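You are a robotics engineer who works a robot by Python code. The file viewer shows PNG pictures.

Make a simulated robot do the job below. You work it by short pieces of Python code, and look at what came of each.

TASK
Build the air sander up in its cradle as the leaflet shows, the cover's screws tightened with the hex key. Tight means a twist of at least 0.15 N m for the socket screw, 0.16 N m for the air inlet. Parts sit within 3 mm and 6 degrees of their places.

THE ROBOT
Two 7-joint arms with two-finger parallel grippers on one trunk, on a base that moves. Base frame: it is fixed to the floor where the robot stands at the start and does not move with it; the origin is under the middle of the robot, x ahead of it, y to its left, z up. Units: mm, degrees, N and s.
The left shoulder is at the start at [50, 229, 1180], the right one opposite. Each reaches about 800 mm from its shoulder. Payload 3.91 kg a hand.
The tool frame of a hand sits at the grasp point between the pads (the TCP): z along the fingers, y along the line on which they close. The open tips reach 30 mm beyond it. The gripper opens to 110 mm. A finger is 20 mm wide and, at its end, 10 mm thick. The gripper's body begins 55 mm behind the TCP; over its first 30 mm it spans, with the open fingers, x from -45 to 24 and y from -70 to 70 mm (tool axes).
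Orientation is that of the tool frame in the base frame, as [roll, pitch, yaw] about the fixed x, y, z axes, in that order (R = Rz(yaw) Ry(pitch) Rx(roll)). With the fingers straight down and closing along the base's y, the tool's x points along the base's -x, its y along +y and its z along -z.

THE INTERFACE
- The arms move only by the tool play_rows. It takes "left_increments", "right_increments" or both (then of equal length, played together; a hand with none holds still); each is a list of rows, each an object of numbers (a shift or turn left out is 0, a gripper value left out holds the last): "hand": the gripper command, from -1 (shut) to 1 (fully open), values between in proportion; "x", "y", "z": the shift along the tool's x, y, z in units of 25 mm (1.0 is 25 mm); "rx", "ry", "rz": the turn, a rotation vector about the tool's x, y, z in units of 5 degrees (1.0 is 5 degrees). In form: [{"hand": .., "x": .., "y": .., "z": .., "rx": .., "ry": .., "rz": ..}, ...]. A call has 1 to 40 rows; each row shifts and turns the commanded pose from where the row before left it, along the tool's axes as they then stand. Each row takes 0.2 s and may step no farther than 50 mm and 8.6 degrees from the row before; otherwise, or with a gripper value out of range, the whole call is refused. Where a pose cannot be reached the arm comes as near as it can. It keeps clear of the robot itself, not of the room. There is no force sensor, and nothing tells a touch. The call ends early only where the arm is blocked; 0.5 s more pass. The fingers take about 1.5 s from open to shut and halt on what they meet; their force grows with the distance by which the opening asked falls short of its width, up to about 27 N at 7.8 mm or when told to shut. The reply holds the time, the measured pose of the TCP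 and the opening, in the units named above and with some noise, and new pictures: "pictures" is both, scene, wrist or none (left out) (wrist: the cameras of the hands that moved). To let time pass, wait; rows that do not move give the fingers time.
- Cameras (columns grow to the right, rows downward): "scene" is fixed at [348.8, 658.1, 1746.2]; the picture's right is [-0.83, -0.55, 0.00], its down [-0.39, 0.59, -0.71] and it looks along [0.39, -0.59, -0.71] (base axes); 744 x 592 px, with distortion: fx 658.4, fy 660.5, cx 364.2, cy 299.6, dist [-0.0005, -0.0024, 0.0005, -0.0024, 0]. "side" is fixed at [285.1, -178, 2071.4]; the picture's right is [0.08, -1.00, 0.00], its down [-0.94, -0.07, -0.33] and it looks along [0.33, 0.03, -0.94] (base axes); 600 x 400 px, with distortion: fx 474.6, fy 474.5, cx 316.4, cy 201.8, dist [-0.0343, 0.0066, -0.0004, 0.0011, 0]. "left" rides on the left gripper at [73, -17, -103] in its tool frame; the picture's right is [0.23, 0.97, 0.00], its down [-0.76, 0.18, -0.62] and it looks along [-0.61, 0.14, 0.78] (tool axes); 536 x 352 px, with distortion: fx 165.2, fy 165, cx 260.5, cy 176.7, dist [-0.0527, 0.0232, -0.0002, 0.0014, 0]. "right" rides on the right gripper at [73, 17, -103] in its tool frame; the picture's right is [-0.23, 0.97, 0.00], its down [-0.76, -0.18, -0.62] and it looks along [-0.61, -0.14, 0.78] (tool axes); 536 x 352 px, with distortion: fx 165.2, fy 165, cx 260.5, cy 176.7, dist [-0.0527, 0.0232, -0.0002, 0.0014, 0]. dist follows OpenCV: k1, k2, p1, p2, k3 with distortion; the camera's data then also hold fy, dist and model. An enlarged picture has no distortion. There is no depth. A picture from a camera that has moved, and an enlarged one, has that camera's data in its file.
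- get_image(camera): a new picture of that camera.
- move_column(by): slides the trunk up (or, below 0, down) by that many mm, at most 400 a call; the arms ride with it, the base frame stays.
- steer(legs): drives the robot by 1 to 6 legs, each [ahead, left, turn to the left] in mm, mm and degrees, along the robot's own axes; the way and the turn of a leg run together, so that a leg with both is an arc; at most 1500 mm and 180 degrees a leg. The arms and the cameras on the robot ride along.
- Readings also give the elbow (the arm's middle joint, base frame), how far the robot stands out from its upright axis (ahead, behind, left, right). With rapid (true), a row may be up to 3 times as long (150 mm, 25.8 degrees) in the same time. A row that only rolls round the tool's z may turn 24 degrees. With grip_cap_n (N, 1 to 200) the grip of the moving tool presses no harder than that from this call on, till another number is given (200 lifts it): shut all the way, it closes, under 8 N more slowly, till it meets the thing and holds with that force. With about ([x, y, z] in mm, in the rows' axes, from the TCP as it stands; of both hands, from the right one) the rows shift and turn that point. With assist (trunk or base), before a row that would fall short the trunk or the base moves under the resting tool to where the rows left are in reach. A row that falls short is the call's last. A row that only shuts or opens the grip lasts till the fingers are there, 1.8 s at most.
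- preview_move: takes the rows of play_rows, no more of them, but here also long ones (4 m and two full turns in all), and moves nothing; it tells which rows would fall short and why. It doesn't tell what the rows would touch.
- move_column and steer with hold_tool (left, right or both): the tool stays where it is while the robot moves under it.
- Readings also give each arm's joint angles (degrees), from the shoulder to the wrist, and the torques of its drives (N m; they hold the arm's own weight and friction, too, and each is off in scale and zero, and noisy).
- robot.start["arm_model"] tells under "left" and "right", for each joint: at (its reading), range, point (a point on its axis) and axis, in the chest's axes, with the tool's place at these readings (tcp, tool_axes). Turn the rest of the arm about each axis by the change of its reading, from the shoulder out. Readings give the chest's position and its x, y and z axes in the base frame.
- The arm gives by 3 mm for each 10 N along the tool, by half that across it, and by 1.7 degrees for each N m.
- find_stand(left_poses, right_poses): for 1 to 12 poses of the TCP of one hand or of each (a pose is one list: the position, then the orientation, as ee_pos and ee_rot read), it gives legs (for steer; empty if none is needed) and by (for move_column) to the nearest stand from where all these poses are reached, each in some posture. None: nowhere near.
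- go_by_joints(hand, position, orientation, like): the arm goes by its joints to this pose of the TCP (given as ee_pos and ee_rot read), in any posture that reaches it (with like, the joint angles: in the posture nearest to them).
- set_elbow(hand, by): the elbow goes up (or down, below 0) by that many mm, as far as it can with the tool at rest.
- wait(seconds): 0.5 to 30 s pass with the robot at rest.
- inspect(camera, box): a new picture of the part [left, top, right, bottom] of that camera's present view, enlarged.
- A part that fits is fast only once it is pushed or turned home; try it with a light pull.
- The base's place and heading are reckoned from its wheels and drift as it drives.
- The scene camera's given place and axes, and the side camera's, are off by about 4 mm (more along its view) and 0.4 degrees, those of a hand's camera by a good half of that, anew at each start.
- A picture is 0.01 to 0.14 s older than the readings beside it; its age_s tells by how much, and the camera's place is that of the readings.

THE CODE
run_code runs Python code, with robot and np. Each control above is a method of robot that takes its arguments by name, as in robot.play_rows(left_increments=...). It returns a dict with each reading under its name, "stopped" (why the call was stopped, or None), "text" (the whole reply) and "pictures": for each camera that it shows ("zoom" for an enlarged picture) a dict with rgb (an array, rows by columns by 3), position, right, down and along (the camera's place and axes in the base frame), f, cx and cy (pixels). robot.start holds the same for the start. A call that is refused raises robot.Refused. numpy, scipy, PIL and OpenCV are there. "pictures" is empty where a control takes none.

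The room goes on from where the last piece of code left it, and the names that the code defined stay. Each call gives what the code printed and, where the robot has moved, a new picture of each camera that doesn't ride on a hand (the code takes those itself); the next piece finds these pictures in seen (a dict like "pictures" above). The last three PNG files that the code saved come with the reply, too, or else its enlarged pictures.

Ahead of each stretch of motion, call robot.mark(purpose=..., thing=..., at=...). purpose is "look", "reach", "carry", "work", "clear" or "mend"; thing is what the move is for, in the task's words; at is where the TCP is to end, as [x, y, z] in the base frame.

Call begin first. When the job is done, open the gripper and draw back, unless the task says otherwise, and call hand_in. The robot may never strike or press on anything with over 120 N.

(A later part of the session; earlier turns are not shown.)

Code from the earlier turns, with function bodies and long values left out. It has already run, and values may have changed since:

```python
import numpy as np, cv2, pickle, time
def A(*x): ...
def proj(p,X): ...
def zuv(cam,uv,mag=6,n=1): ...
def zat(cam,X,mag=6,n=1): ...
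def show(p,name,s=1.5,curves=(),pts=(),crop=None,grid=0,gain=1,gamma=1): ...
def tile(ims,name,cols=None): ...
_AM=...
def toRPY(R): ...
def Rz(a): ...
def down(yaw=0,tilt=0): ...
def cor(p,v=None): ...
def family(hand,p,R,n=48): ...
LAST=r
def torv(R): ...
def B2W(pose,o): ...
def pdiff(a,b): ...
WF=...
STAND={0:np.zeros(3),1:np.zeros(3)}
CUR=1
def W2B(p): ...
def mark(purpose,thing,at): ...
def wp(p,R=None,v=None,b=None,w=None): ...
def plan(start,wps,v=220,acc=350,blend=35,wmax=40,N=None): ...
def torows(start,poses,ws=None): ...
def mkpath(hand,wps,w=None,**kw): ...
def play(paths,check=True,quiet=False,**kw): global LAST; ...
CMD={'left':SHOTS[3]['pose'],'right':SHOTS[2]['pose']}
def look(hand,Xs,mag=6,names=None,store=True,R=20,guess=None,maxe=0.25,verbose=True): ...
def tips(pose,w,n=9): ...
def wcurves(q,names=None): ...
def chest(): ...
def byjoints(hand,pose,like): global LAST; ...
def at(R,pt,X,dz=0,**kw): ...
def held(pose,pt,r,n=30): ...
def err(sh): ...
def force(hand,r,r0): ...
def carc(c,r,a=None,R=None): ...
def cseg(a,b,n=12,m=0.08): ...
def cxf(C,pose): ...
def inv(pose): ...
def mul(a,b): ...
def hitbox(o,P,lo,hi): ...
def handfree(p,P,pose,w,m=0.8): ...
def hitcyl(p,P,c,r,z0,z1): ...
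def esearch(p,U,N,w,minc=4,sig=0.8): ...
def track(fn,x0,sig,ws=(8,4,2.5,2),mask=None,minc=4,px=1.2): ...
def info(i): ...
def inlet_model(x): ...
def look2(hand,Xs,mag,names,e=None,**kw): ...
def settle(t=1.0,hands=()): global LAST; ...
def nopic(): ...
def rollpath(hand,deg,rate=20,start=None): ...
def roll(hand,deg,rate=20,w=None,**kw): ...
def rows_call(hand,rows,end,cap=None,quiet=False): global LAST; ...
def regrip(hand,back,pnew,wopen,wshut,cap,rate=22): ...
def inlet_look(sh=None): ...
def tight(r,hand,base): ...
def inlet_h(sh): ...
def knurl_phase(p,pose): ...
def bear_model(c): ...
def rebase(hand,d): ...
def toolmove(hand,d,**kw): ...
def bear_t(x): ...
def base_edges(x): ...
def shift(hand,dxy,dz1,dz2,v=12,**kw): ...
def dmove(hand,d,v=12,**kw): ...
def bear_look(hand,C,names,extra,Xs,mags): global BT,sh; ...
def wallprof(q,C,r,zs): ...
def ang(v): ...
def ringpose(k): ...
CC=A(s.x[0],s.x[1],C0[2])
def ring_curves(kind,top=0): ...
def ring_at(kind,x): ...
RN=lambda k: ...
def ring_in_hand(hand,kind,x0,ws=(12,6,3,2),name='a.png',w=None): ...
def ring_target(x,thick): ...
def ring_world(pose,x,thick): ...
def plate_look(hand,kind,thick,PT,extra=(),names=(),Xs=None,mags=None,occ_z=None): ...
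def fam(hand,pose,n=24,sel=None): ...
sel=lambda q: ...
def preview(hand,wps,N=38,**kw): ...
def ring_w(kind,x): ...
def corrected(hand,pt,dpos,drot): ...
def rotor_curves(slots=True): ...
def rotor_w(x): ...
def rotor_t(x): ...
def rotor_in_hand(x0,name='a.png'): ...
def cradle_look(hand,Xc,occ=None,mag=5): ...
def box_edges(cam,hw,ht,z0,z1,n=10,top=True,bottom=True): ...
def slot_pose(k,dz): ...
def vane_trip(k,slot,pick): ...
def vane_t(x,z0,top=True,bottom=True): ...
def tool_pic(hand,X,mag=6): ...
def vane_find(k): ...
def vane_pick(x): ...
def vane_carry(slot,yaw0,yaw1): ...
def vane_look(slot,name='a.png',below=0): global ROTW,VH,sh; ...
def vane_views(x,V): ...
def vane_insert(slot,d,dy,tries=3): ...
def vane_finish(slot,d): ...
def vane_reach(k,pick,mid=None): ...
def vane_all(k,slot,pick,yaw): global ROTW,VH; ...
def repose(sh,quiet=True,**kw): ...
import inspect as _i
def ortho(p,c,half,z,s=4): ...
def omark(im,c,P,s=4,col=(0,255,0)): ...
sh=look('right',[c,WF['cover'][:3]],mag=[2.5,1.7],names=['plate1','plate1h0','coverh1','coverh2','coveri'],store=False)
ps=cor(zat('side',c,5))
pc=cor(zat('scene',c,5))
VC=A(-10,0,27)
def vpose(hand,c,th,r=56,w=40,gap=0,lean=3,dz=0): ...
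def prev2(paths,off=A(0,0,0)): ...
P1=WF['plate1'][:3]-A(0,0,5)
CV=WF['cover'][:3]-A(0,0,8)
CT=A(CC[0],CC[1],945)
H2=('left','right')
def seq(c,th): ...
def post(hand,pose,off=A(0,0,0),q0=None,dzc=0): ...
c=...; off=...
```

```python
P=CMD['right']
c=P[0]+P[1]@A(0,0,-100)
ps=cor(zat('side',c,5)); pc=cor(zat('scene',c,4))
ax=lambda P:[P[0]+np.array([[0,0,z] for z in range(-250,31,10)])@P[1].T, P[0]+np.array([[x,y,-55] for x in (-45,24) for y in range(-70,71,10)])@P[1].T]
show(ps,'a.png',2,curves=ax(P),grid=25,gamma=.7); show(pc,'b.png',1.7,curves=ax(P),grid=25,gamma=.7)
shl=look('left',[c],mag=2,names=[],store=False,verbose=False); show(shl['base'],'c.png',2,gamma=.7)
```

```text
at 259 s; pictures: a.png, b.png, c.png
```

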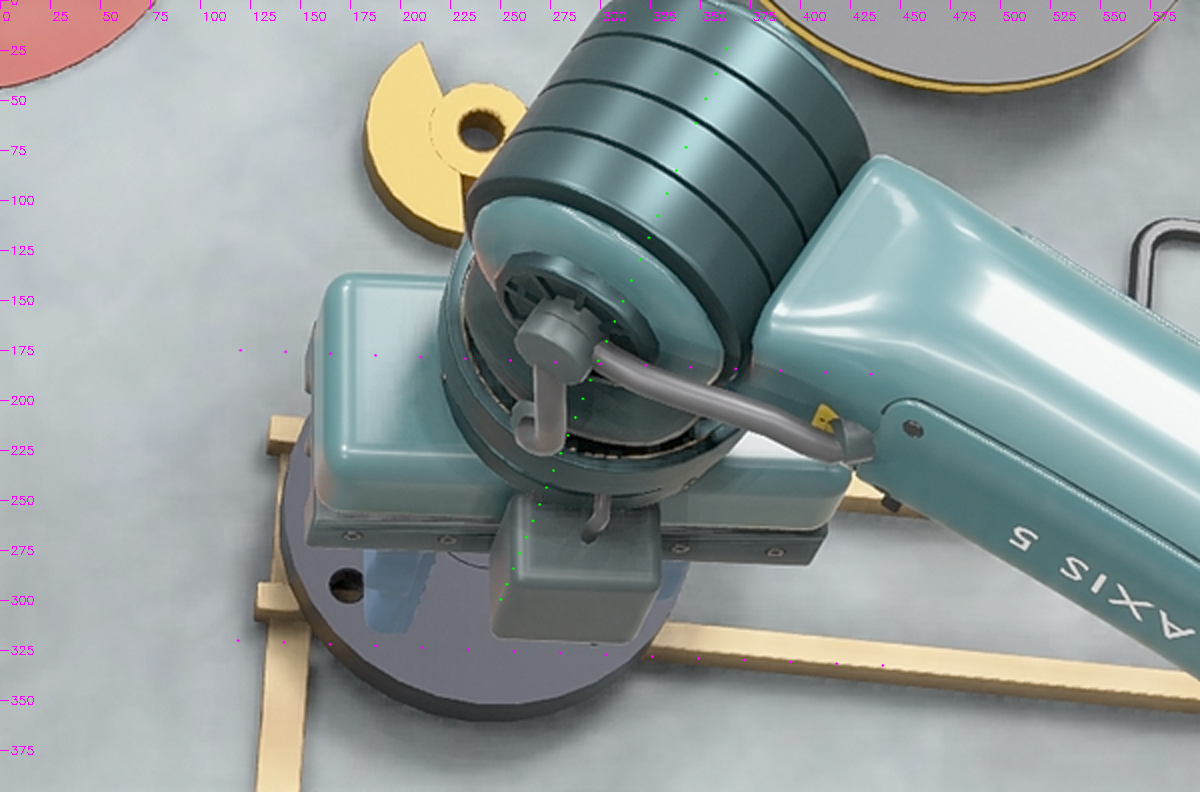

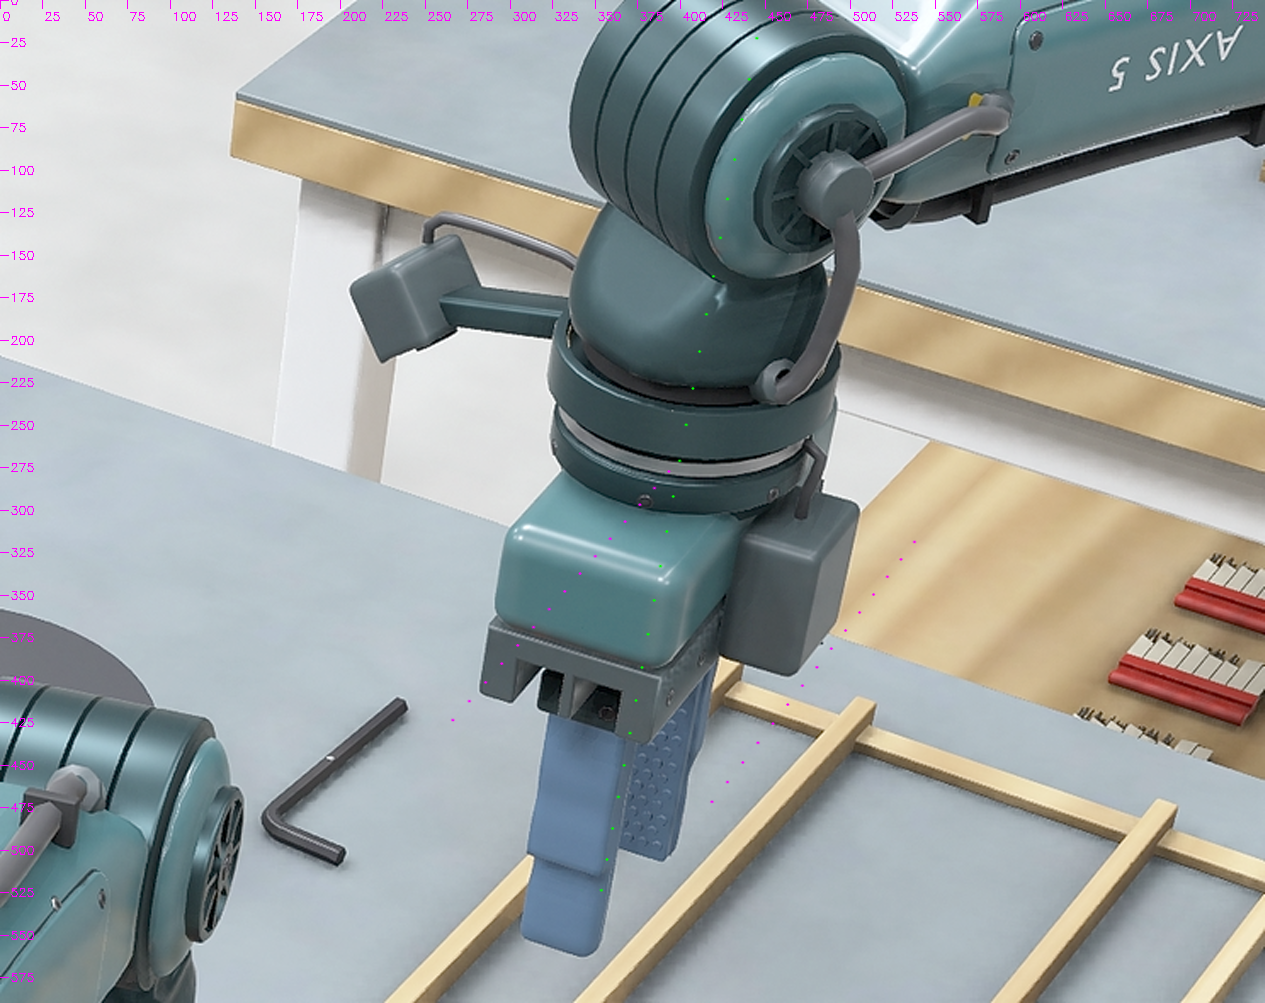

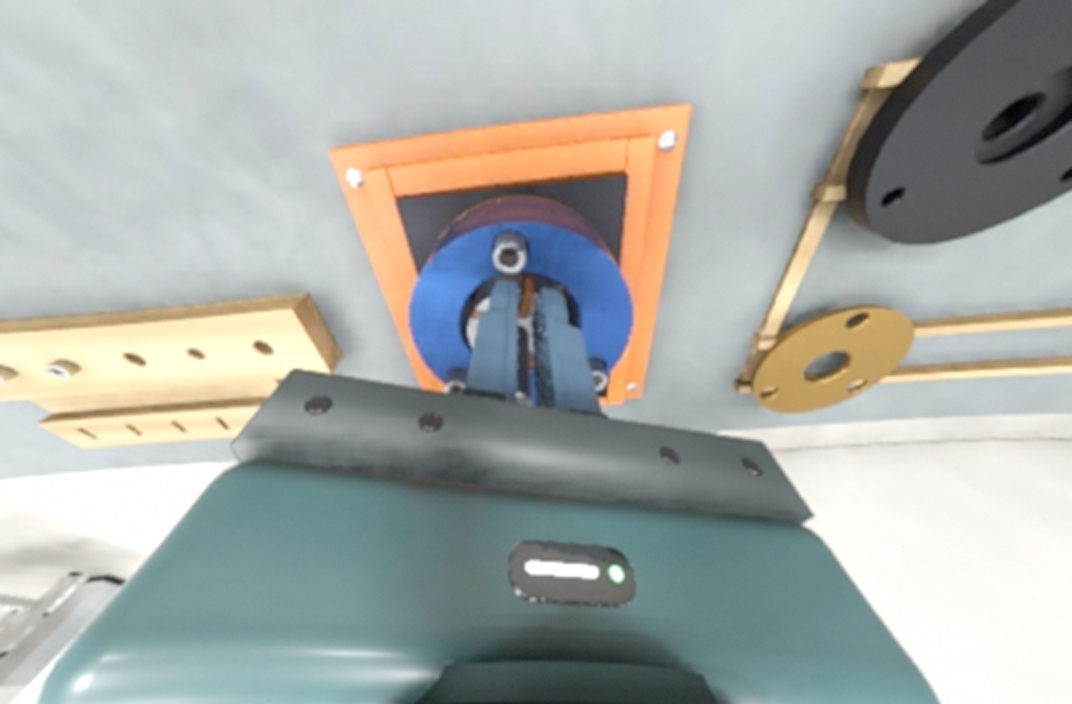

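```python
def pl(P): return np.r_[W2B(P[0]),toRPY(Rz(-STAND[CUR][2])@P[1])].round(1).tolist()
def fs(L,R):
    kw={}
    if L: kw['left_poses']=[pl(p) for p in L]
    if R: kw['right_poses']=[pl(p) for p in R]
    return robot.find_stand(**kw)['text'].replace('\n',' | ')
PADC=A(979,-461,898); DISC=A(975.6,-176.3,862)
for t in (0,15,25,35): print('bear',t,fs(None,[(A(1118,-372,863)-down(0,t)[:,2]*26,down(0,t))]))
for th in (0,15,28):
    print('pad',th,fs([vpose('left',PADC,th,75)],[vpose('right',PADC,th,75)]))
    print('disc',th,fs([vpose('left',DISC,th,75)],[vpose('right',DISC,th,75)]))
print('both',fs([vpose('left',c,28) for c in (P1,CV,CT)],[vpose('right',c,28) for c in (P1,CV,CT)]+[(A(1118,-372,863)-down(0,35)[:,2]*26,down(0,35))]))
p=cor(zuv('scene',(620,430),2.2)); show(p,'a.png',1.4,curves=[np.array([[x,-79,z] for x in (297,397,497) for z in range(300,1100,20)]),np.array([[515,y,859] for y in range(-400,500,20)])])
```

```text
bear 0 legs: [[1125.0, -150.0, 0.0]] | by: 0.0
bear 15 legs: [[1125.0, -150.0, 0.0]] | by: 0.0
bear 25 legs: [[0.0, -150.0, 0.0], [0.0, 0.0, 60.0]] | by: -200.0
bear 35 legs: [[0.0, -150.0, 0.0], [0.0, 0.0, 60.0]] | by: -100.0
pad 0 legs: [[1125.0, -375.0, 0.0]] | by: -100.0
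disc 0 legs: [[75.0, -75.0, 0.0]] | by: -200.0
pad 15 legs: [[1125.0, -375.0, 0.0]] | by: -100.0
disc 15 legs: [[75.0, 0.0, 0.0]] | by: -200.0
pad 28 legs: [[1125.0, -375.0, 0.0], [0.0, 0.0, 15.0]] | by: -100.0
disc 28 legs: [[1125.0, -150.0, 0.0], [0.0, 0.0, 15.0]] | by: -200.0
both legs: [[0.0, -300.0, 0.0], [0.0, 0.0, 30.0]] | by: -300.0
at 259 s; pictures: scene, side, a.png
```

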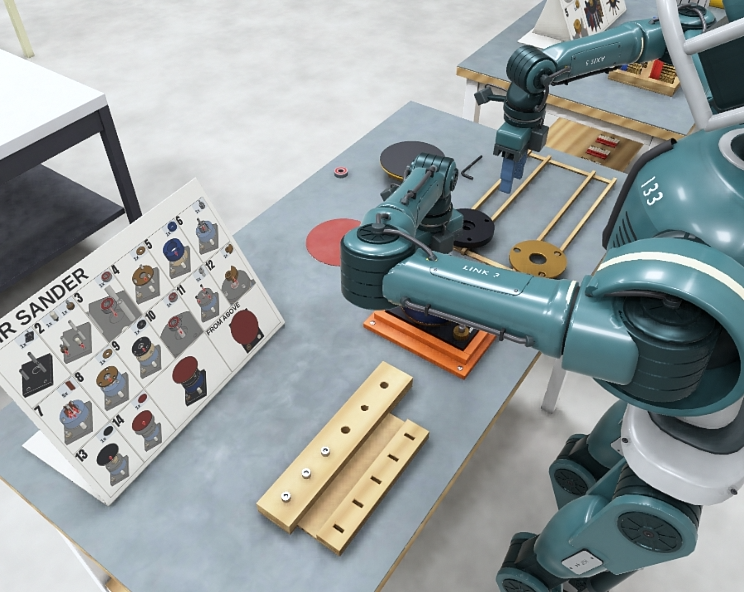

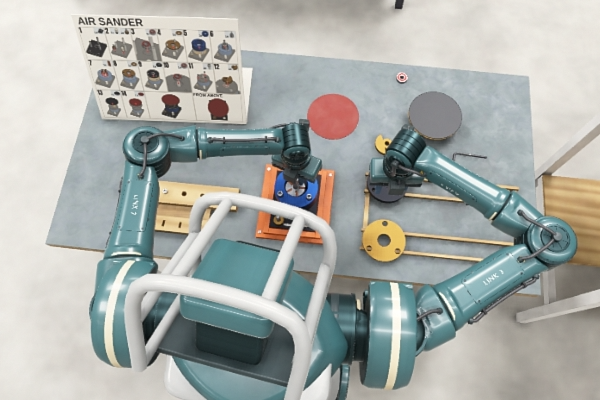

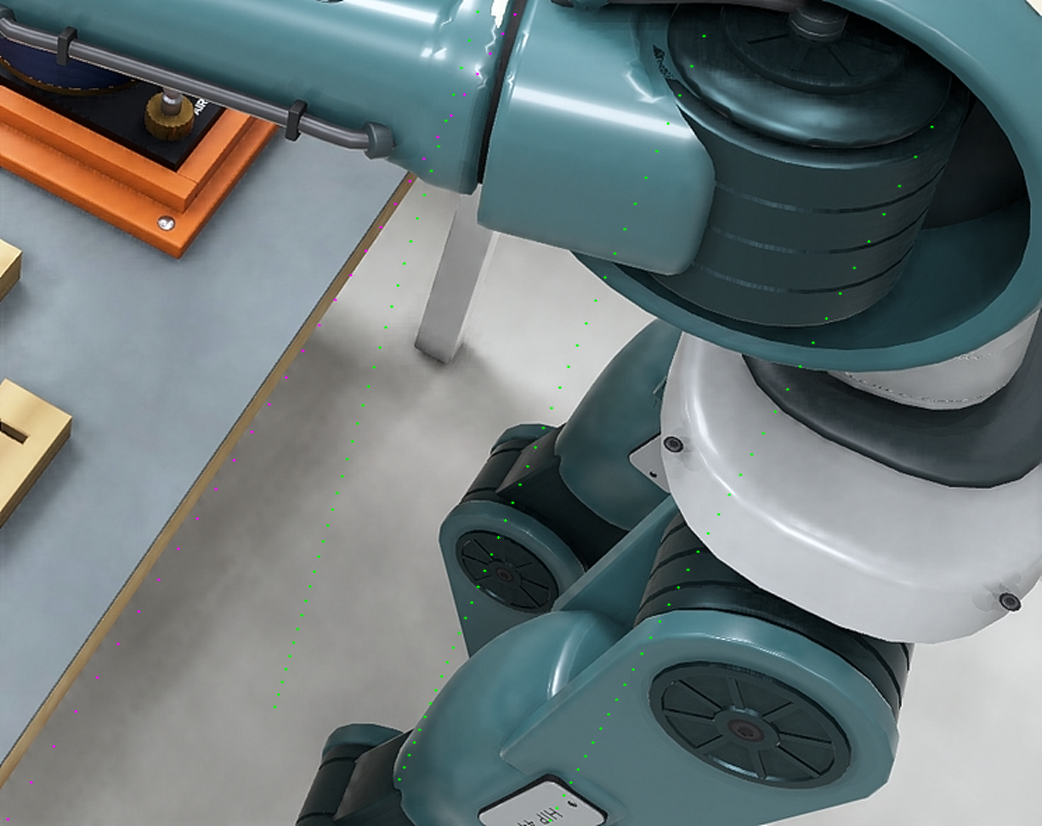

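```python
lib13='''
VC=A(-10,0,27); H2=('left','right')
def vpose(hand,c,th,r=56,w=40,gap=0,lean=3,dz=0):
    """hand beside a round part: the fingers' side edges touch its rim at height c[2]"""
    a=(90 if hand=='left' else 270)+th; u=Rz(a)@A(1,0,0); R=down(a-180,lean)
    return np.array(c[:3],float)+u*(np.sqrt(r*r-w*w/4)+gap)+A(0,0,dz)-R@VC,R
def prev2(paths,off=A(0,0,0)):
    args={h+'_increments':torows(CMD[h],[(p-off,R) for p,R in P]) for h,P in paths.items()}
    return robot.preview_move(**args)['text']
def go2(W,w=None,quiet=False,check=True,cap=None,**kw):
    """both hands, each along its own way points, in the same time"""
    N=max(len(plan(CMD[h],W[h],**kw)[0]) for h in W)
    return play({h:mkpath(h,W[h],w,N=N,**kw) for h in W},check=check,quiet=quiet,**({'grip_cap_n':cap} if cap else {}))
def both(ds,quiet=False,check=True,about=None,**kw):
    """both hands as one body: ds are way points of the shift (wp), with R the turn about the point 'about'"""
    P,_=plan((np.zeros(3),np.eye(3)),ds,**kw); o=(CMD['left'][0]+CMD['right'][0])/2 if about is None else about
    return play({h:([(o+R@(CMD[h][0]-o)+d,R@CMD[h][1]) for d,R in P],None) for h in H2},check=check,quiet=quiet)
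def handgap(PL,PR):
    """rough clearance between the two hands (boxes and wrist)"""
    def pts(P):
        Q=[A(x,y,z) for x in(-45,0,24) for y in np.linspace(-20,20,3) for z in np.linspace(-105,-55,4)]+[A(x,y,z) for x in(-24,24) for y in np.linspace(-70,70,9) for z in(-100,-78,-55)]
        Q+=[A(73,0,-103)+d for d in np.vstack([np.eye(3),-np.eye(3)])*25]+[A(58*np.cos(a),58*np.sin(a),-190) for a in np.arange(0,6.28,.4)]+[A(0,0,z) for z in (-20,10,30)]
        return P[0]+np.array(Q)@P[1].T
    a,b=pts(PL),pts(PR); return np.linalg.norm(a[:,None]-b[None],axis=2).min()
'''
open('lib13.py','w').write(lib13); exec(lib13)
off=A(60,-85,0); TH=28
for nm,c in (('plate',P1),('cover',CV)): print(nm,prev2(seq(c,TH),off))
for nm,c in (('plate',P1),('cover',CV),('cradle',CT),('above',CT+A(0,0,60))):
    print('  ',nm,[post(h,vpose(h,c,28),off,q0=np.array([90,30,-105,100,90,-75,0]) if h=='left' else np.array([90,50,-92,110,-90,88,130])) for h in H2])
print('   screws',[post('left',(A(700,y,915),down(-90)),off,q0=np.array([90,60,-110,100,80,-75,0])) for y in (256,346)])
print('bear',[post('right',(A(1118,-372,863)-down(0,t)[:,2]*26,down(0,t)),off,dzc=-150) for t in (30,35,45,55)])
print('gap',handgap(vpose('left',P1,TH,gap=-4),vpose('right',P1,TH,gap=-4)))
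p,R=CMD['left']
PRE={h:vpose(h,P1-off,TH,gap=25,dz=150) for h in H2}
W={'left':[wp(A(p[0]+4,p[1]-1.5,1040),R,v=110,b=20),wp(A(660,-105,1055),down(-140),b=60),wp(*PRE['left'])],'right':[wp(*PRE['right'])]}
W['left'][0]['w']=40
N=max(len(plan(CMD[h],W[h],v=170,acc=200)[0]) for h in W); PP={h:plan(CMD[h],W[h],v=170,acc=200,N=N)[0] for h in W}
print(N,[round(handgap(a,b)) for a,b in zip(PP['left'],PP['right'])],PRE['left'][0],PRE['right'][0]); print(prev2(PP))
```

```text
plate every row is in reach
cover every row is in reach
   plate [[85, -15, -119, 103, 75, -63, 61], [73, 63, -111, 131, -119, 67, 136]]
   cover [[84, -9, -114, 78, 87, -63, 27], [78, 49, -104, 99, -99, 67, 114]]
   cradle [[90, 41, -111, 127, 76, -71, 26], [85, 15, -102, 100, -95, 76, 148]]
   above [[92, 43, -100, 130, 84, -80, 25], [87, 16, -93, 102, -92, 84, 148]]
   screws [[99, 82, -130, 111, 79, -61, -59], [94, 88, -123, 98, 86, -62, -79]]
bear [[86, 12, -95, 28, -96, 55, -160], [87, 18, -101, 40, -100, 49, -150], [88, 24, -107, 54, -115, 39, -131], [86, 27, -107, 62, -139, 35, -109]]
gap 24.606521017911394
25 [90, 86, 82, 82, 83, 84, 83, 80, 77, 77, 78, 79, 80, 80, 81, 84, 88, 84, 83, 83, 82, 82, 82, 82, 82] [ 510.75 -168.12 1047.74] [ 594.04 -324.76 1047.74]
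every row is in reach
at 259 s; pictures: scene, side
```

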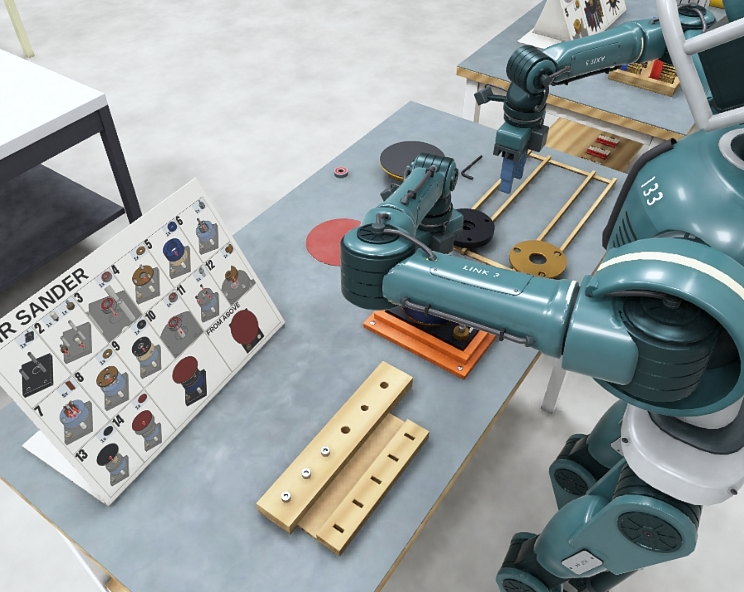

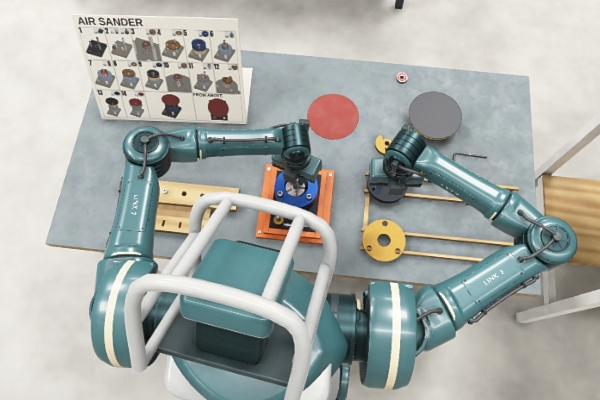

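```python
off=A(58,-92,0)
PRE={h:vpose(h,P1-off,TH,gap=25,dz=150) for h in H2}
W={'left':[wp(A(p[0]+4,p[1]-1.5,1040),R,v=110,b=20),wp(A(660,-105,1055),down(-140),b=60,w=40),wp(*PRE['left'])],'right':[wp(*PRE['right'],w=40)]}
mark('reach','second brass plate',vpose('left',P1,TH)[0])
r=go2(W,v=170,acc=200,cap=200)
def chestpose(r): 
    u,s,vt=np.linalg.svd(np.array(r['chest axes']).T); return np.array(r['chest position']),u@vt
ra=r
rb=robot.steer(legs=[[float(off[0]),float(off[1]),0]]); LAST=rb
print(rb['text'])
```

```text
left t=264.6 cmd [ 512.75 -161.12 1047.74] read-cmd [ 0.42 -1.01 -0.24  0.18  0.09 -0.31] w=39.8 q=[92, -5, -97, 119, 86, -81, 62] tq=[9.39, 0.49, 4.63, 0.47, -0.02, 0.06, 0.03]
 right t=264.6 cmd [ 596.04 -317.76 1047.74] read-cmd [-0.68 -1.26 -0.64 -0.08 -0.27  0.48] w=39.8 q=[84, 72, -90, 139, -94, 86, 129] tq=[7.82, -0.1, 3.92, -1.28, 0.16, 0.33, -0.18]
time: 266.3
left_ee_pos: [568.1, -254.8, 1046.2]
left_ee_rot: [180.0, 2.9, 117.2]
left_width: 39.8
left_joint angles: [92.4, -4.6, -96.9, 119.1, 86.2, -81.3, 61.5]
left_joint torques: [9.24, 0.4, 4.92, 0.41, 0.05, -0.01, 0.07]
left_elbow: [710.9, 8.4, 1277.3]
right_ee_pos: [648.3, -413.7, 1047.6]
right_ee_rot: [-179.8, 2.8, -61.9]
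right_width: 39.8
right_joint angles: [83.6, 71.9, -89.8, 138.9, -93.6, 85.6, 128.7]
right_joint torques: [8.13, -0.76, 3.72, -0.52, 0.11, 0.21, -0.11]
right_elbow: [515.0, -688.7, 1253.9]
trunk travel left (down, up): [-485.0, 18.0]
robot x, y, heading: [354.8, -170.5, -0.4]
stands out: [421.0, 295.0, 295.0, 576.0]
chest position: [355.0, -171.8, 1265.5]
chest axes: [[1.0, -0.0054, -0.0002], [0.0054, 1.0, 0.0004], [0.0002, -0.0004, 1.0]]
at 266 s; pictures: scene, side
```

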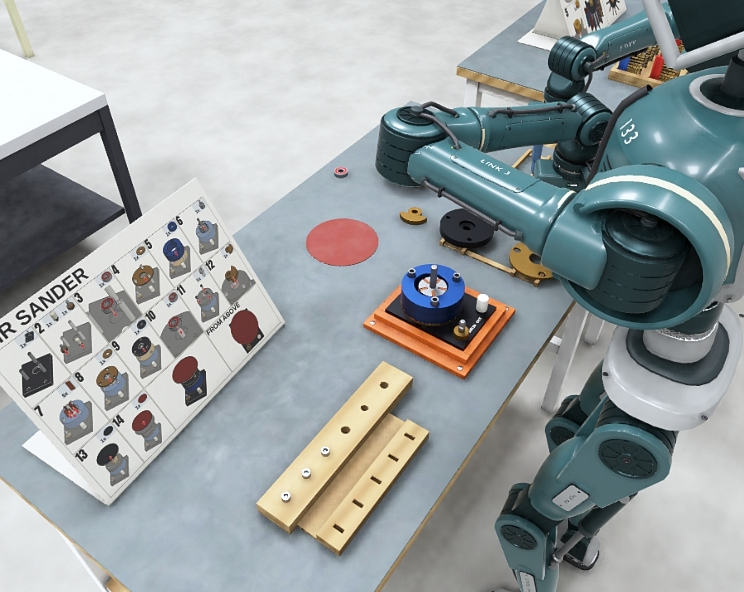

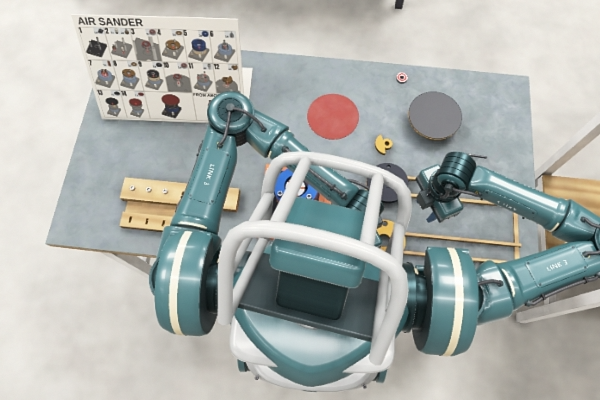

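```python
print(ra['chest position'],ra['chest axes'],rb['chest position'],rb['chest axes'])
ca,cb=chestpose(ra),chestpose(rb)
dy=torv(cb[1]@ca[1].T)[2]; print('turn',dy)
CMD_OLD=dict(CMD)
oa=B2W((ca[0],np.eye(3)),STAND[1])[0]; ob_=B2W((cb[0],np.eye(3)),STAND[1])[0]; ob_[2]=oa[2]
for h in H2: CMD[h]=(ob_+Rz(dy)@(CMD_OLD[h][0]-oa),Rz(dy)@CMD_OLD[h][1])
STAND[2]=STAND[1].copy(); CUR=2
NM=['plate1i','plate1h0','plate1h1','plate1h2','coveri','coverh0','coverh1','coverh2','pF','pL','pR','cwh']
SH={}
for h in H2:
    SH[h]=look(h,[WF['plate1'][:3],WF['cover'][:3],CC+A(0,0,55)],mag=[3,3,3],names=NM,store=False,R=24)
tile([show(SH[h]['base'],None,1.6,gamma=.8) for h in H2],'a.png')
tile([show(q,None,1,curves=[wcurves(q,NM)],gamma=.8) for h in H2 for q in SH[h]['q']],'b.png',3)
```

```text
[296.6, -80.8, 1265.2] [[1.0, -0.003, 0.0], [0.003, 1.0, 0.0], [0.0, 0.0, 1.0]] [355.0, -171.8, 1265.5] [[1.0, -0.0054, -0.0002], [0.0054, 1.0, 0.0004], [0.0002, -0.0004, 1.0]]
turn -0.1375073614413344
 look left {'plate1h0': [-0.0, -0.1], 'plate1h1': [-0.1, -0.1], 'plate1i': [0.1, -0.0], 'pF': [0.4, -0.5], 'pL': [-0.1, 0.0], 'pR': [-0.1, 0.7]} 
  seen-read [ 0.39 -0.01  0.11  0.03 -0.02  0.07] seen-cmd [ 0.19 -0.21 -1.03  0.18  0.04 -0.21]
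 look right {'coverh2': [0.0, 0.1], 'coveri': [-0.0, 0.5], 'coverh0': [-0.4, -0.8], 'cwh': [0.3, 0.0]} 
  seen-read [ 1.14  1.18  0.48  0.04  0.   -0.02] seen-cmd [-1.06 -0.44  0.47  0.05 -0.22  0.41]
at 266 s; pictures: a.png, b.png
```

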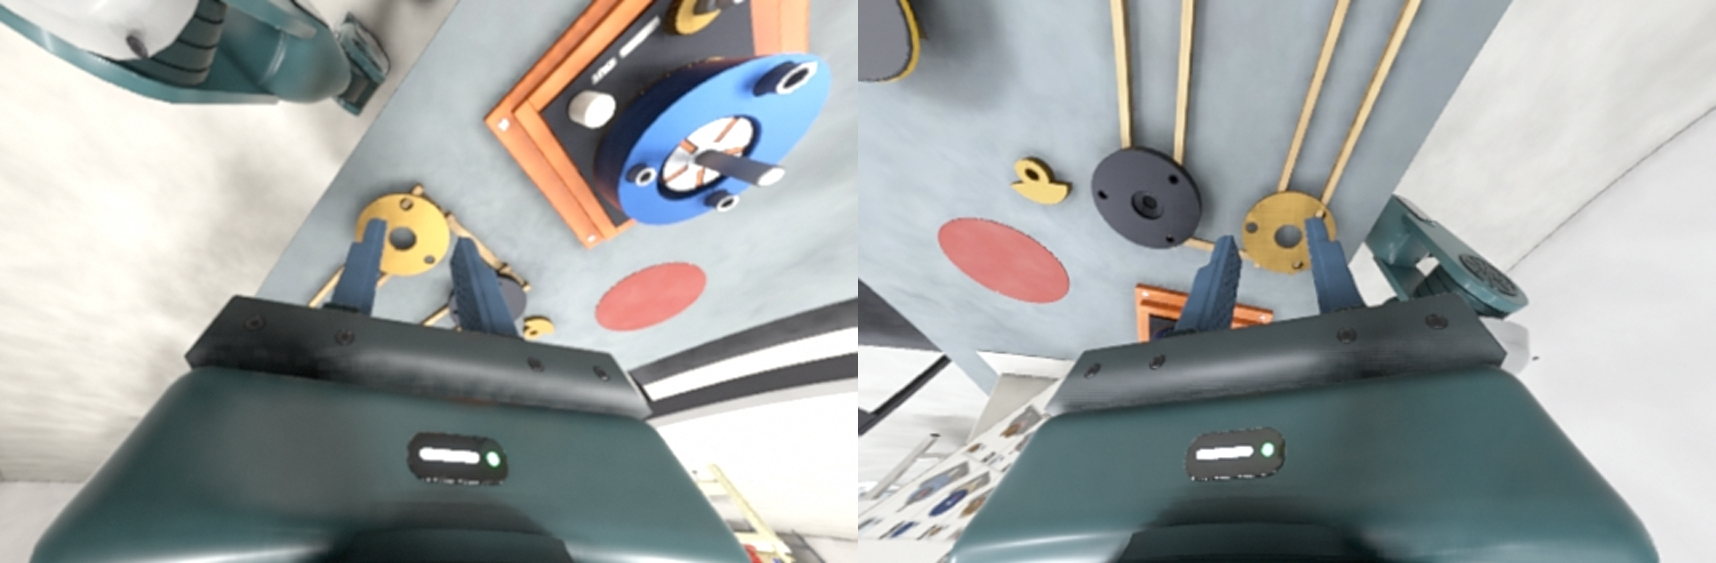

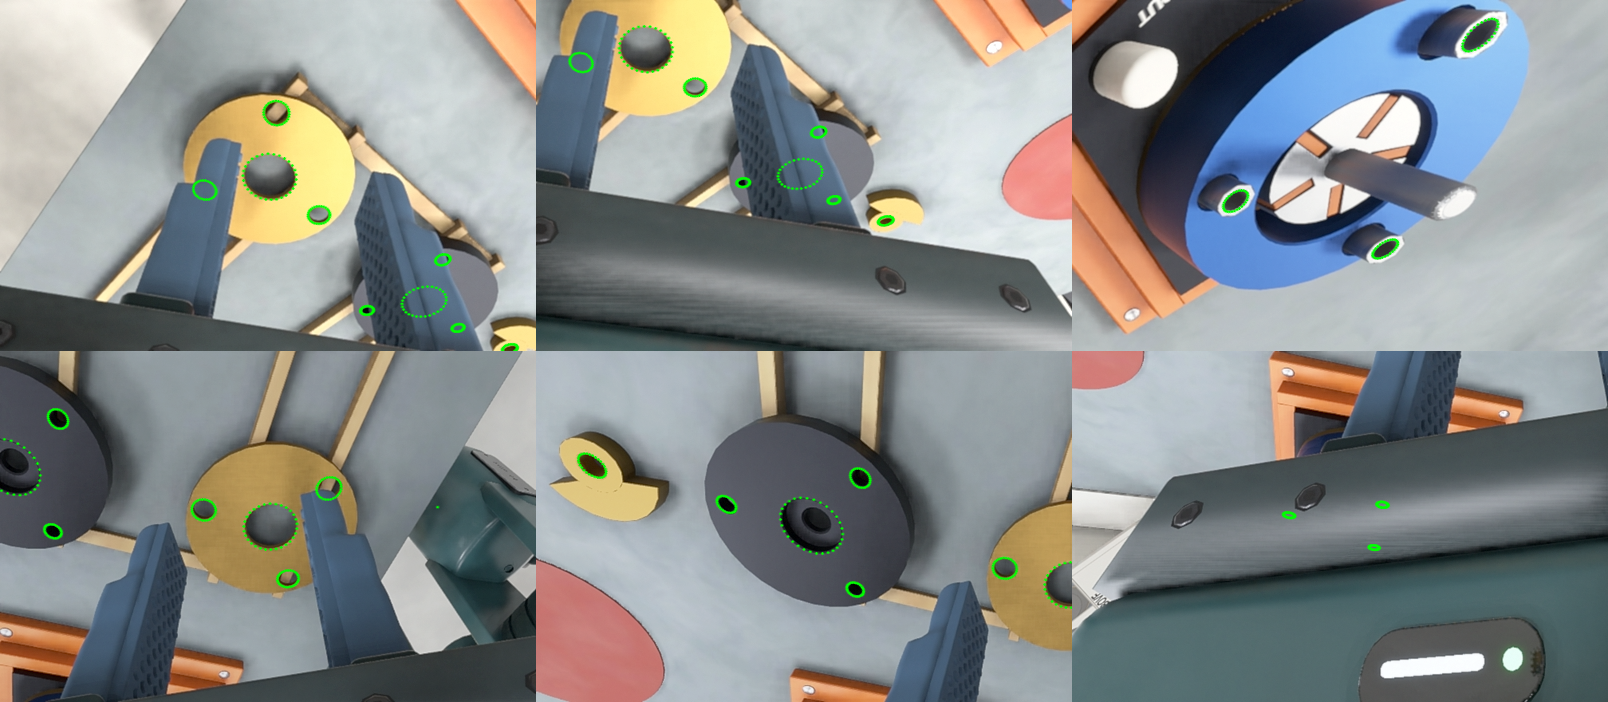

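```python
TH=26
STAND[2]=STAND[1]+A(0.6,0.5,0.02)
W={h:[wp(*vpose(h,P1,TH,gap=10,dz=35),b=15),wp(*vpose(h,P1,TH,gap=6,dz=12),v=50,b=4),wp(*vpose(h,P1,TH,gap=5),v=20)] for h in H2}
r=go2(W,v=140,acc=180); r=settle(0.5,H2); R0=r
PN=['plate1','plate1i','plate1h0','plate1h1','plate1h2']
for h in H2:
    s=look(h,[WF['plate1'][:3],CMD[h][0]+CMD[h][1]@A(-10,20,25),CMD[h][0]+CMD[h][1]@A(-10,-20,25)],mag=[2.2,6,6],names=[],store=False,verbose=False)
    SH[h]=repose(s,names=PN)
    print('  want-seen',pdiff(vpose(h,P1,TH,gap=5),s['pose']))
tile([show(q,None,1,curves=[wcurves(q,PN),tips(SH[h]['pose'],40)],gamma=.8) for h in H2 for q in SH[h]['q']],'b.png',3)
```

```text
left t=269.2 cmd [ 582.28 -269.69  897.74] read-cmd [-0.39 -2.25 -1.14  0.   -0.   -0.19] w=39.8 q=[77, -9, -116, 105, 68, -70, 57] tq=[8.97, -1.92, 4.7, 1.99, 0.0, -0.01, 0.05]
 right t=269.2 cmd [ 642.51 -393.19  897.74] read-cmd [-0.07 -0.82 -0.14 -0.    0.    0.51] w=39.8 q=[63, 63, -102, 129, -121, 69, 135] tq=[8.36, 2.48, 3.34, 0.97, 0.14, 0.2, -0.16]
 left t=269.7 cmd [ 582.28 -269.69  897.74] read-cmd [-0.19 -2.44 -0.94  0.   -0.   -0.19] w=39.8 q=[77, -9, -116, 104, 68, -70, 57] tq=[9.35, -2.02, 4.72, 1.93, 0.01, 0.01, 0.1]
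 right t=269.7 cmd [ 642.51 -393.19  897.74] read-cmd [-0.07 -0.82 -0.04 -0.    0.    0.51] w=39.8 q=[63, 63, -102, 129, -121, 69, 135] tq=[8.66, 2.82, 3.5, 1.07, 0.12, 0.27, -0.13]
  want-seen [-0.12  1.27  1.21 -0.04  0.01  0.13]
  want-seen [ 0.38  1.19  0.57  0.02  0.01 -0.53]
at 270 s; pictures: scene, side, b.png
```

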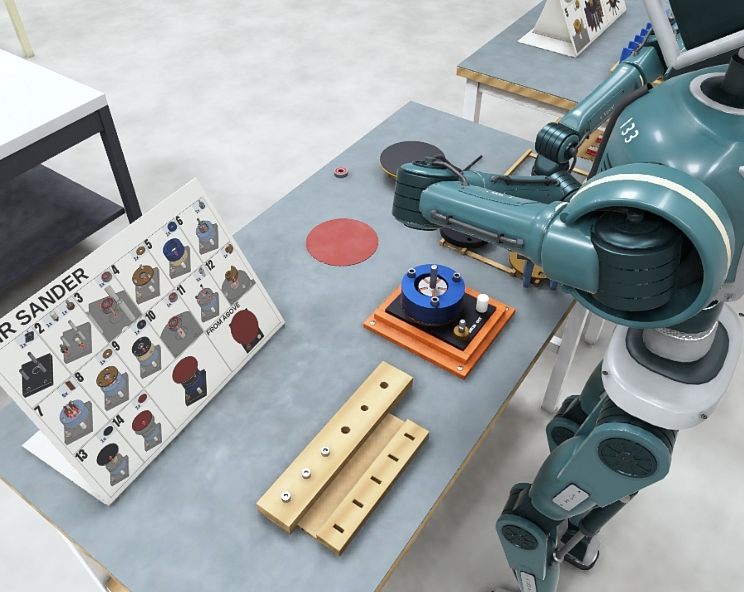

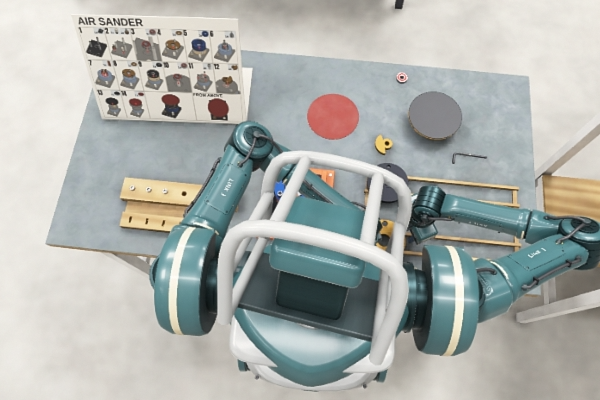

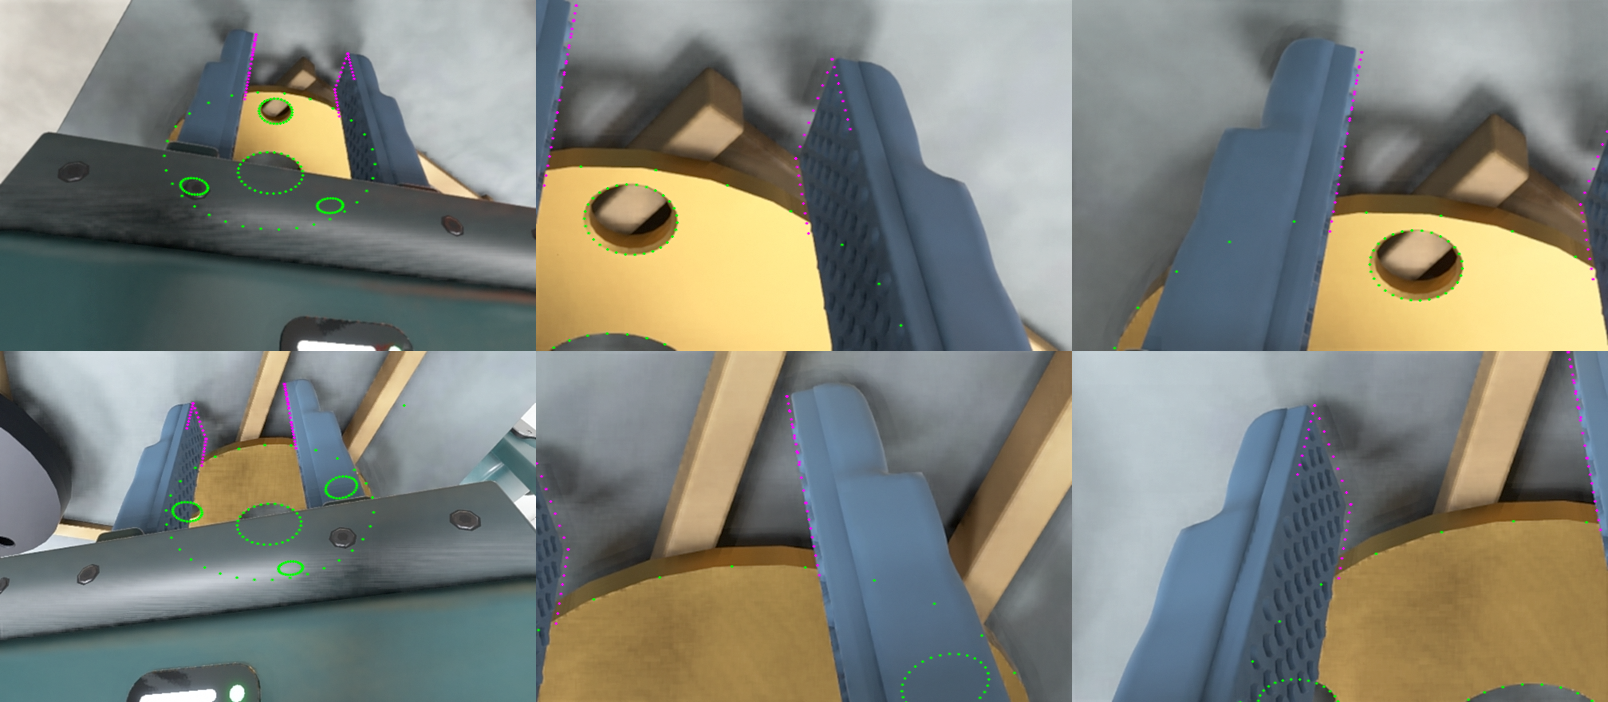

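```python
mark('reach','second brass plate',vpose('left',P1,TH)[0])
UX=Rz(90+TH)@A(1,0,0); SG={'left':1,'right':-1}
CORR={'left':A(0,1.0,1.0),'right':A(0.3,1.0,0.4)}
W={h:[wp(CMD[h][0]-UX*SG[h]*8.5+CORR[h],CMD[h][1])] for h in H2}
r=go2(W,v=9,quiet=True); r=settle(0.5,H2); R1=r
for h in H2:
    F=force(h,r,R0); print(h,'F',F,'along',round(F@UX,1))
    s=look(h,[WF['plate1'][:3],CMD[h][0]+CMD[h][1]@A(-10,20,25),CMD[h][0]+CMD[h][1]@A(-10,-20,25)],mag=[2.2,6,6],names=[],store=False,verbose=False)
    SH[h]=repose(s,names=PN)
    print('  seen-contact',pdiff(s['pose'],vpose(h,P1,TH,gap=0)))
tile([show(q,None,1,curves=[wcurves(q,PN),tips(SH[h]['pose'],40)],gamma=.8) for h in H2 for q in SH[h]['q']],'b.png',3)
```

```text
left t=271.6 cmd [ 586.   -276.33  898.74] read-cmd [-0.3   2.22 -2.04  0.58  0.17 -0.39] w=39.9 q=[78, -10, -116, 103, 70, -69, 56] tq=[10.12, -2.22, 5.97, 0.15, -0.83, 0.55, 0.1]
 right t=271.6 cmd [ 639.09 -384.55  898.14] read-cmd [ 2.03 -3.66  0.86 -0.45 -0.22  0.51] w=40.1 q=[64, 62, -103, 130, -122, 70, 138] tq=[7.49, -1.18, 3.19, 2.36, 0.99, -0.82, -0.07]
left F [-2.92  5.01  1.42] along 5.8
  seen-contact [ 1.29 -0.81 -0.98  0.62  0.21 -0.41]
right F [ 2.41 -7.19  2.46] along -7.5
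  seen-contact [ 0.24  0.63  0.57 -0.51 -0.23  0.45]
at 272 s; pictures: scene, side, b.png
```

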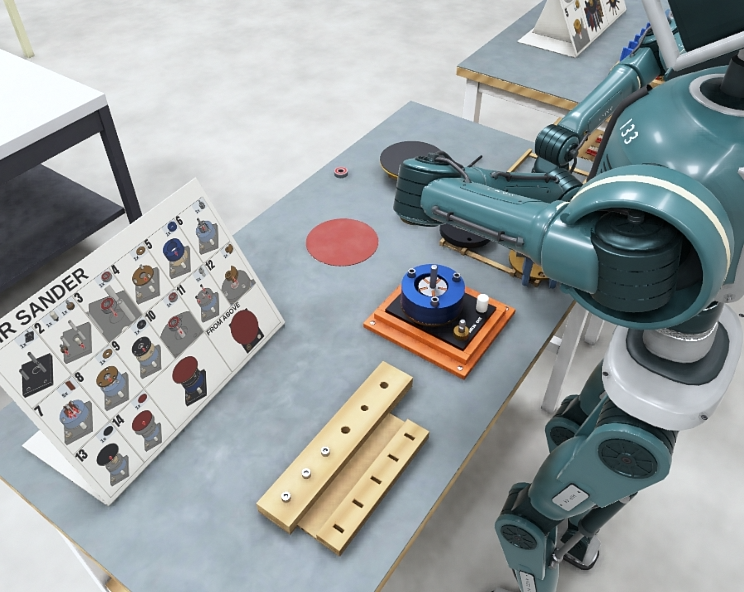

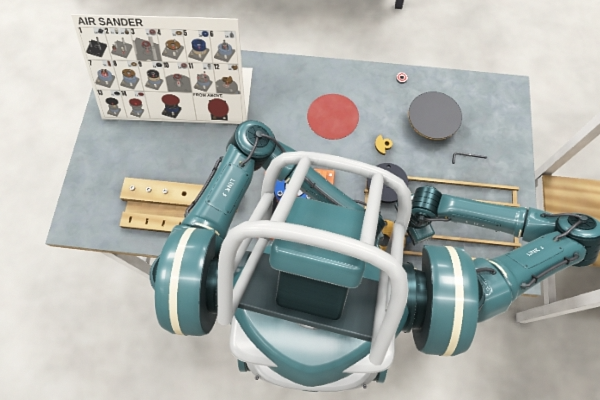

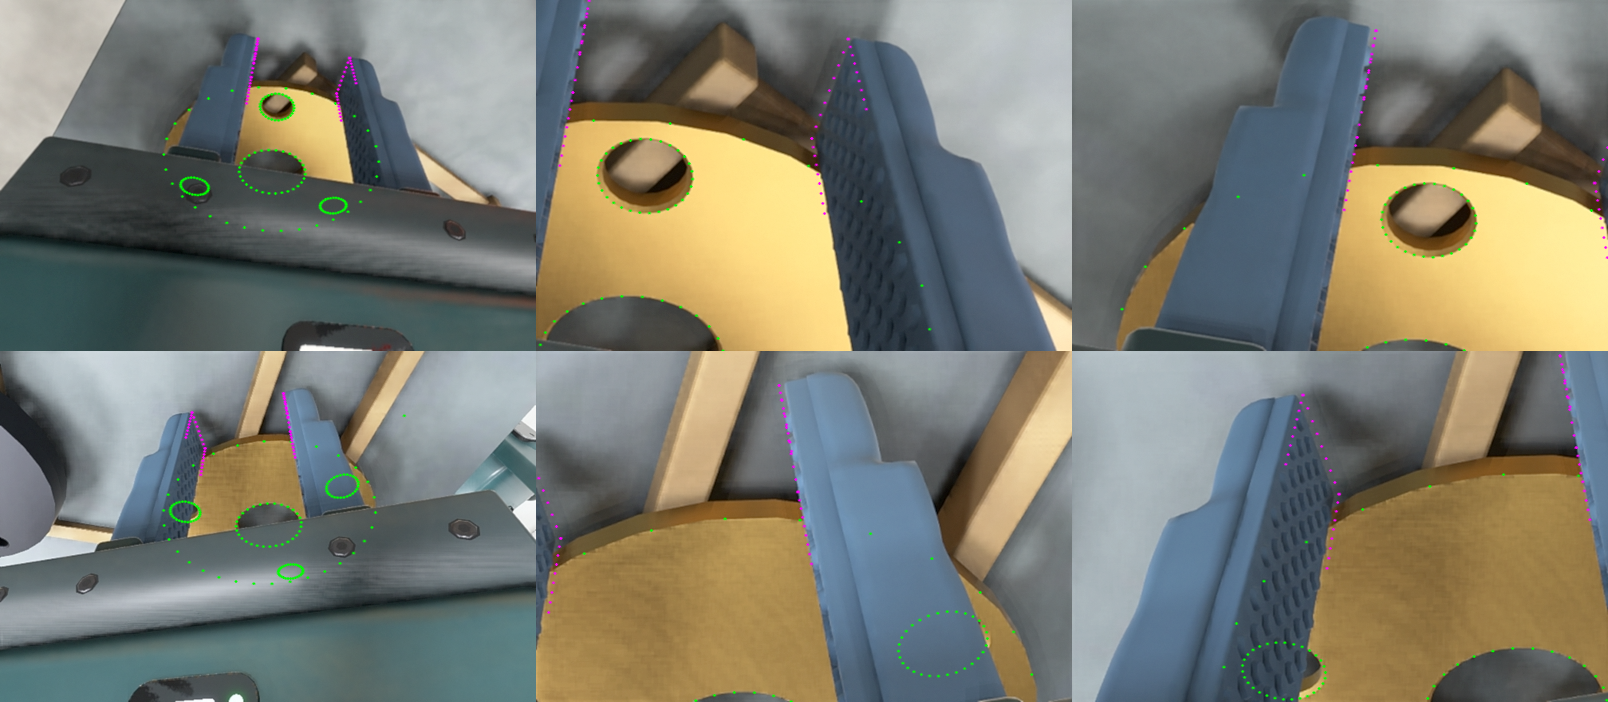

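```python
def squeeze(d,v=8):
    return go2({h:[wp(CMD[h][0]-UX*SG[h]*d,CMD[h][1])] for h in H2},v=v,quiet=True)
def sq(r,r0=None):
    r0=R0 if r0 is None else r0
    out=[]
    for h in H2:
        F=force(h,r,r0); t=np.array(r[h+'_joint torques'])-np.array(r0[h+'_joint torques'])
        out.append('%s F %s along %.1f wrist %.1f w %.1f'%(h,F,F@UX*SG[h],np.hypot(t[4]/max(.3,abs(np.sin(np.radians(r[h+'_joint angles'][5])))),t[5])/.217,r[h+'_width']))
    print(' | '.join(out))
r=squeeze(3.0); r=settle(0.5,H2); sq(r); R1=r
```

```text
left t=273.1 cmd [ 587.32 -279.02  898.74] read-cmd [-1.61  4.41 -2.04  1.26  0.39 -0.28] w=40.1 q=[78, -10, -116, 103, 71, -70, 55] tq=[10.59, -3.36, 7.9, -1.0, -1.82, 1.7, 0.09]
 right t=273.1 cmd [ 637.77 -381.86  898.14] read-cmd [ 3.24 -6.16  1.06 -0.99 -0.71  0.4 ] w=40.4 q=[64, 62, -103, 130, -122, 71, 138] tq=[6.44, -4.22, 3.14, 4.0, 1.61, -2.31, 0.01]
left F [-4.75 12.89  3.2 ] along 13.7 wrist 11.9 w 40.1 | right F [  3.55 -15.58   5.59] along 15.6 wrist 13.9 w 40.4
at 273 s; pictures: scene, side
```

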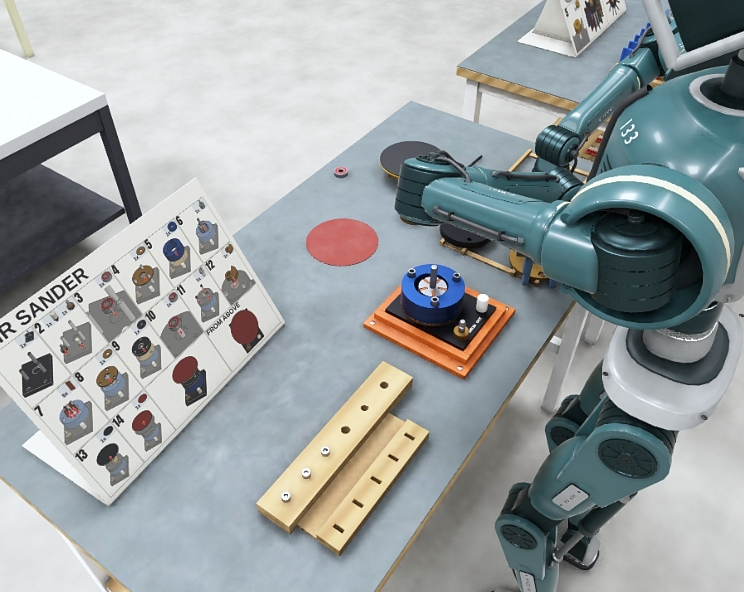

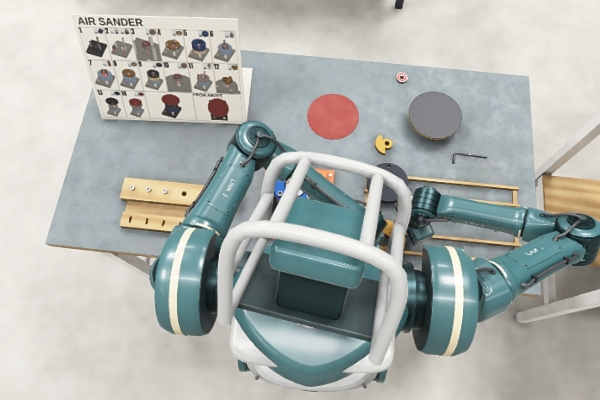

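```python
mark('carry','second brass plate',vpose('left',A(CC[0],CC[1],942),TH)[0])
r=squeeze(1.8); r=both([wp(A(0,0,15))],v=25,acc=80,quiet=True); r=settle(0.5,H2); sq(r)
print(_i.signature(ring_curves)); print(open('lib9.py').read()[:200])
import dis
for h in H2:
    SH[h]=look(h,[WF['plate1'][:3]+A(0,0,15),CMD[h][0]+CMD[h][1]@A(-20,0,25)],mag=[2.2,5],names=[],store=False,verbose=False)
tile([show(q,None,1.4,curves=[wcurves(q,PN)+A(0,0,15),tips(SH[h]['pose'],40)],gamma=.8) for h in H2 for q in SH[h]['q']],'b.png',2)
```

```text
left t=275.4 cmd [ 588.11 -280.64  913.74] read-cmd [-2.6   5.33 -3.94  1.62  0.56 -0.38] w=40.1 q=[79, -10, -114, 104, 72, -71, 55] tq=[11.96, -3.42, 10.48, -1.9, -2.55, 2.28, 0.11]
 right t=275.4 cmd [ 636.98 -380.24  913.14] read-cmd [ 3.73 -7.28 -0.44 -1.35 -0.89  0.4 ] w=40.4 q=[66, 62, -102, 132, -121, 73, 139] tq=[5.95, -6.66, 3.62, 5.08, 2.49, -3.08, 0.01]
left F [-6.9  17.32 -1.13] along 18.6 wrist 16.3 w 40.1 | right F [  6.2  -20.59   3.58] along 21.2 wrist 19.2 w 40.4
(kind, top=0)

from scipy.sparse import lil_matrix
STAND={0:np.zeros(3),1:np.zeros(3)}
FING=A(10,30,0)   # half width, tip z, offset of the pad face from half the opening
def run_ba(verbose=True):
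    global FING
at 275 s; pictures: scene, side, b.png
```

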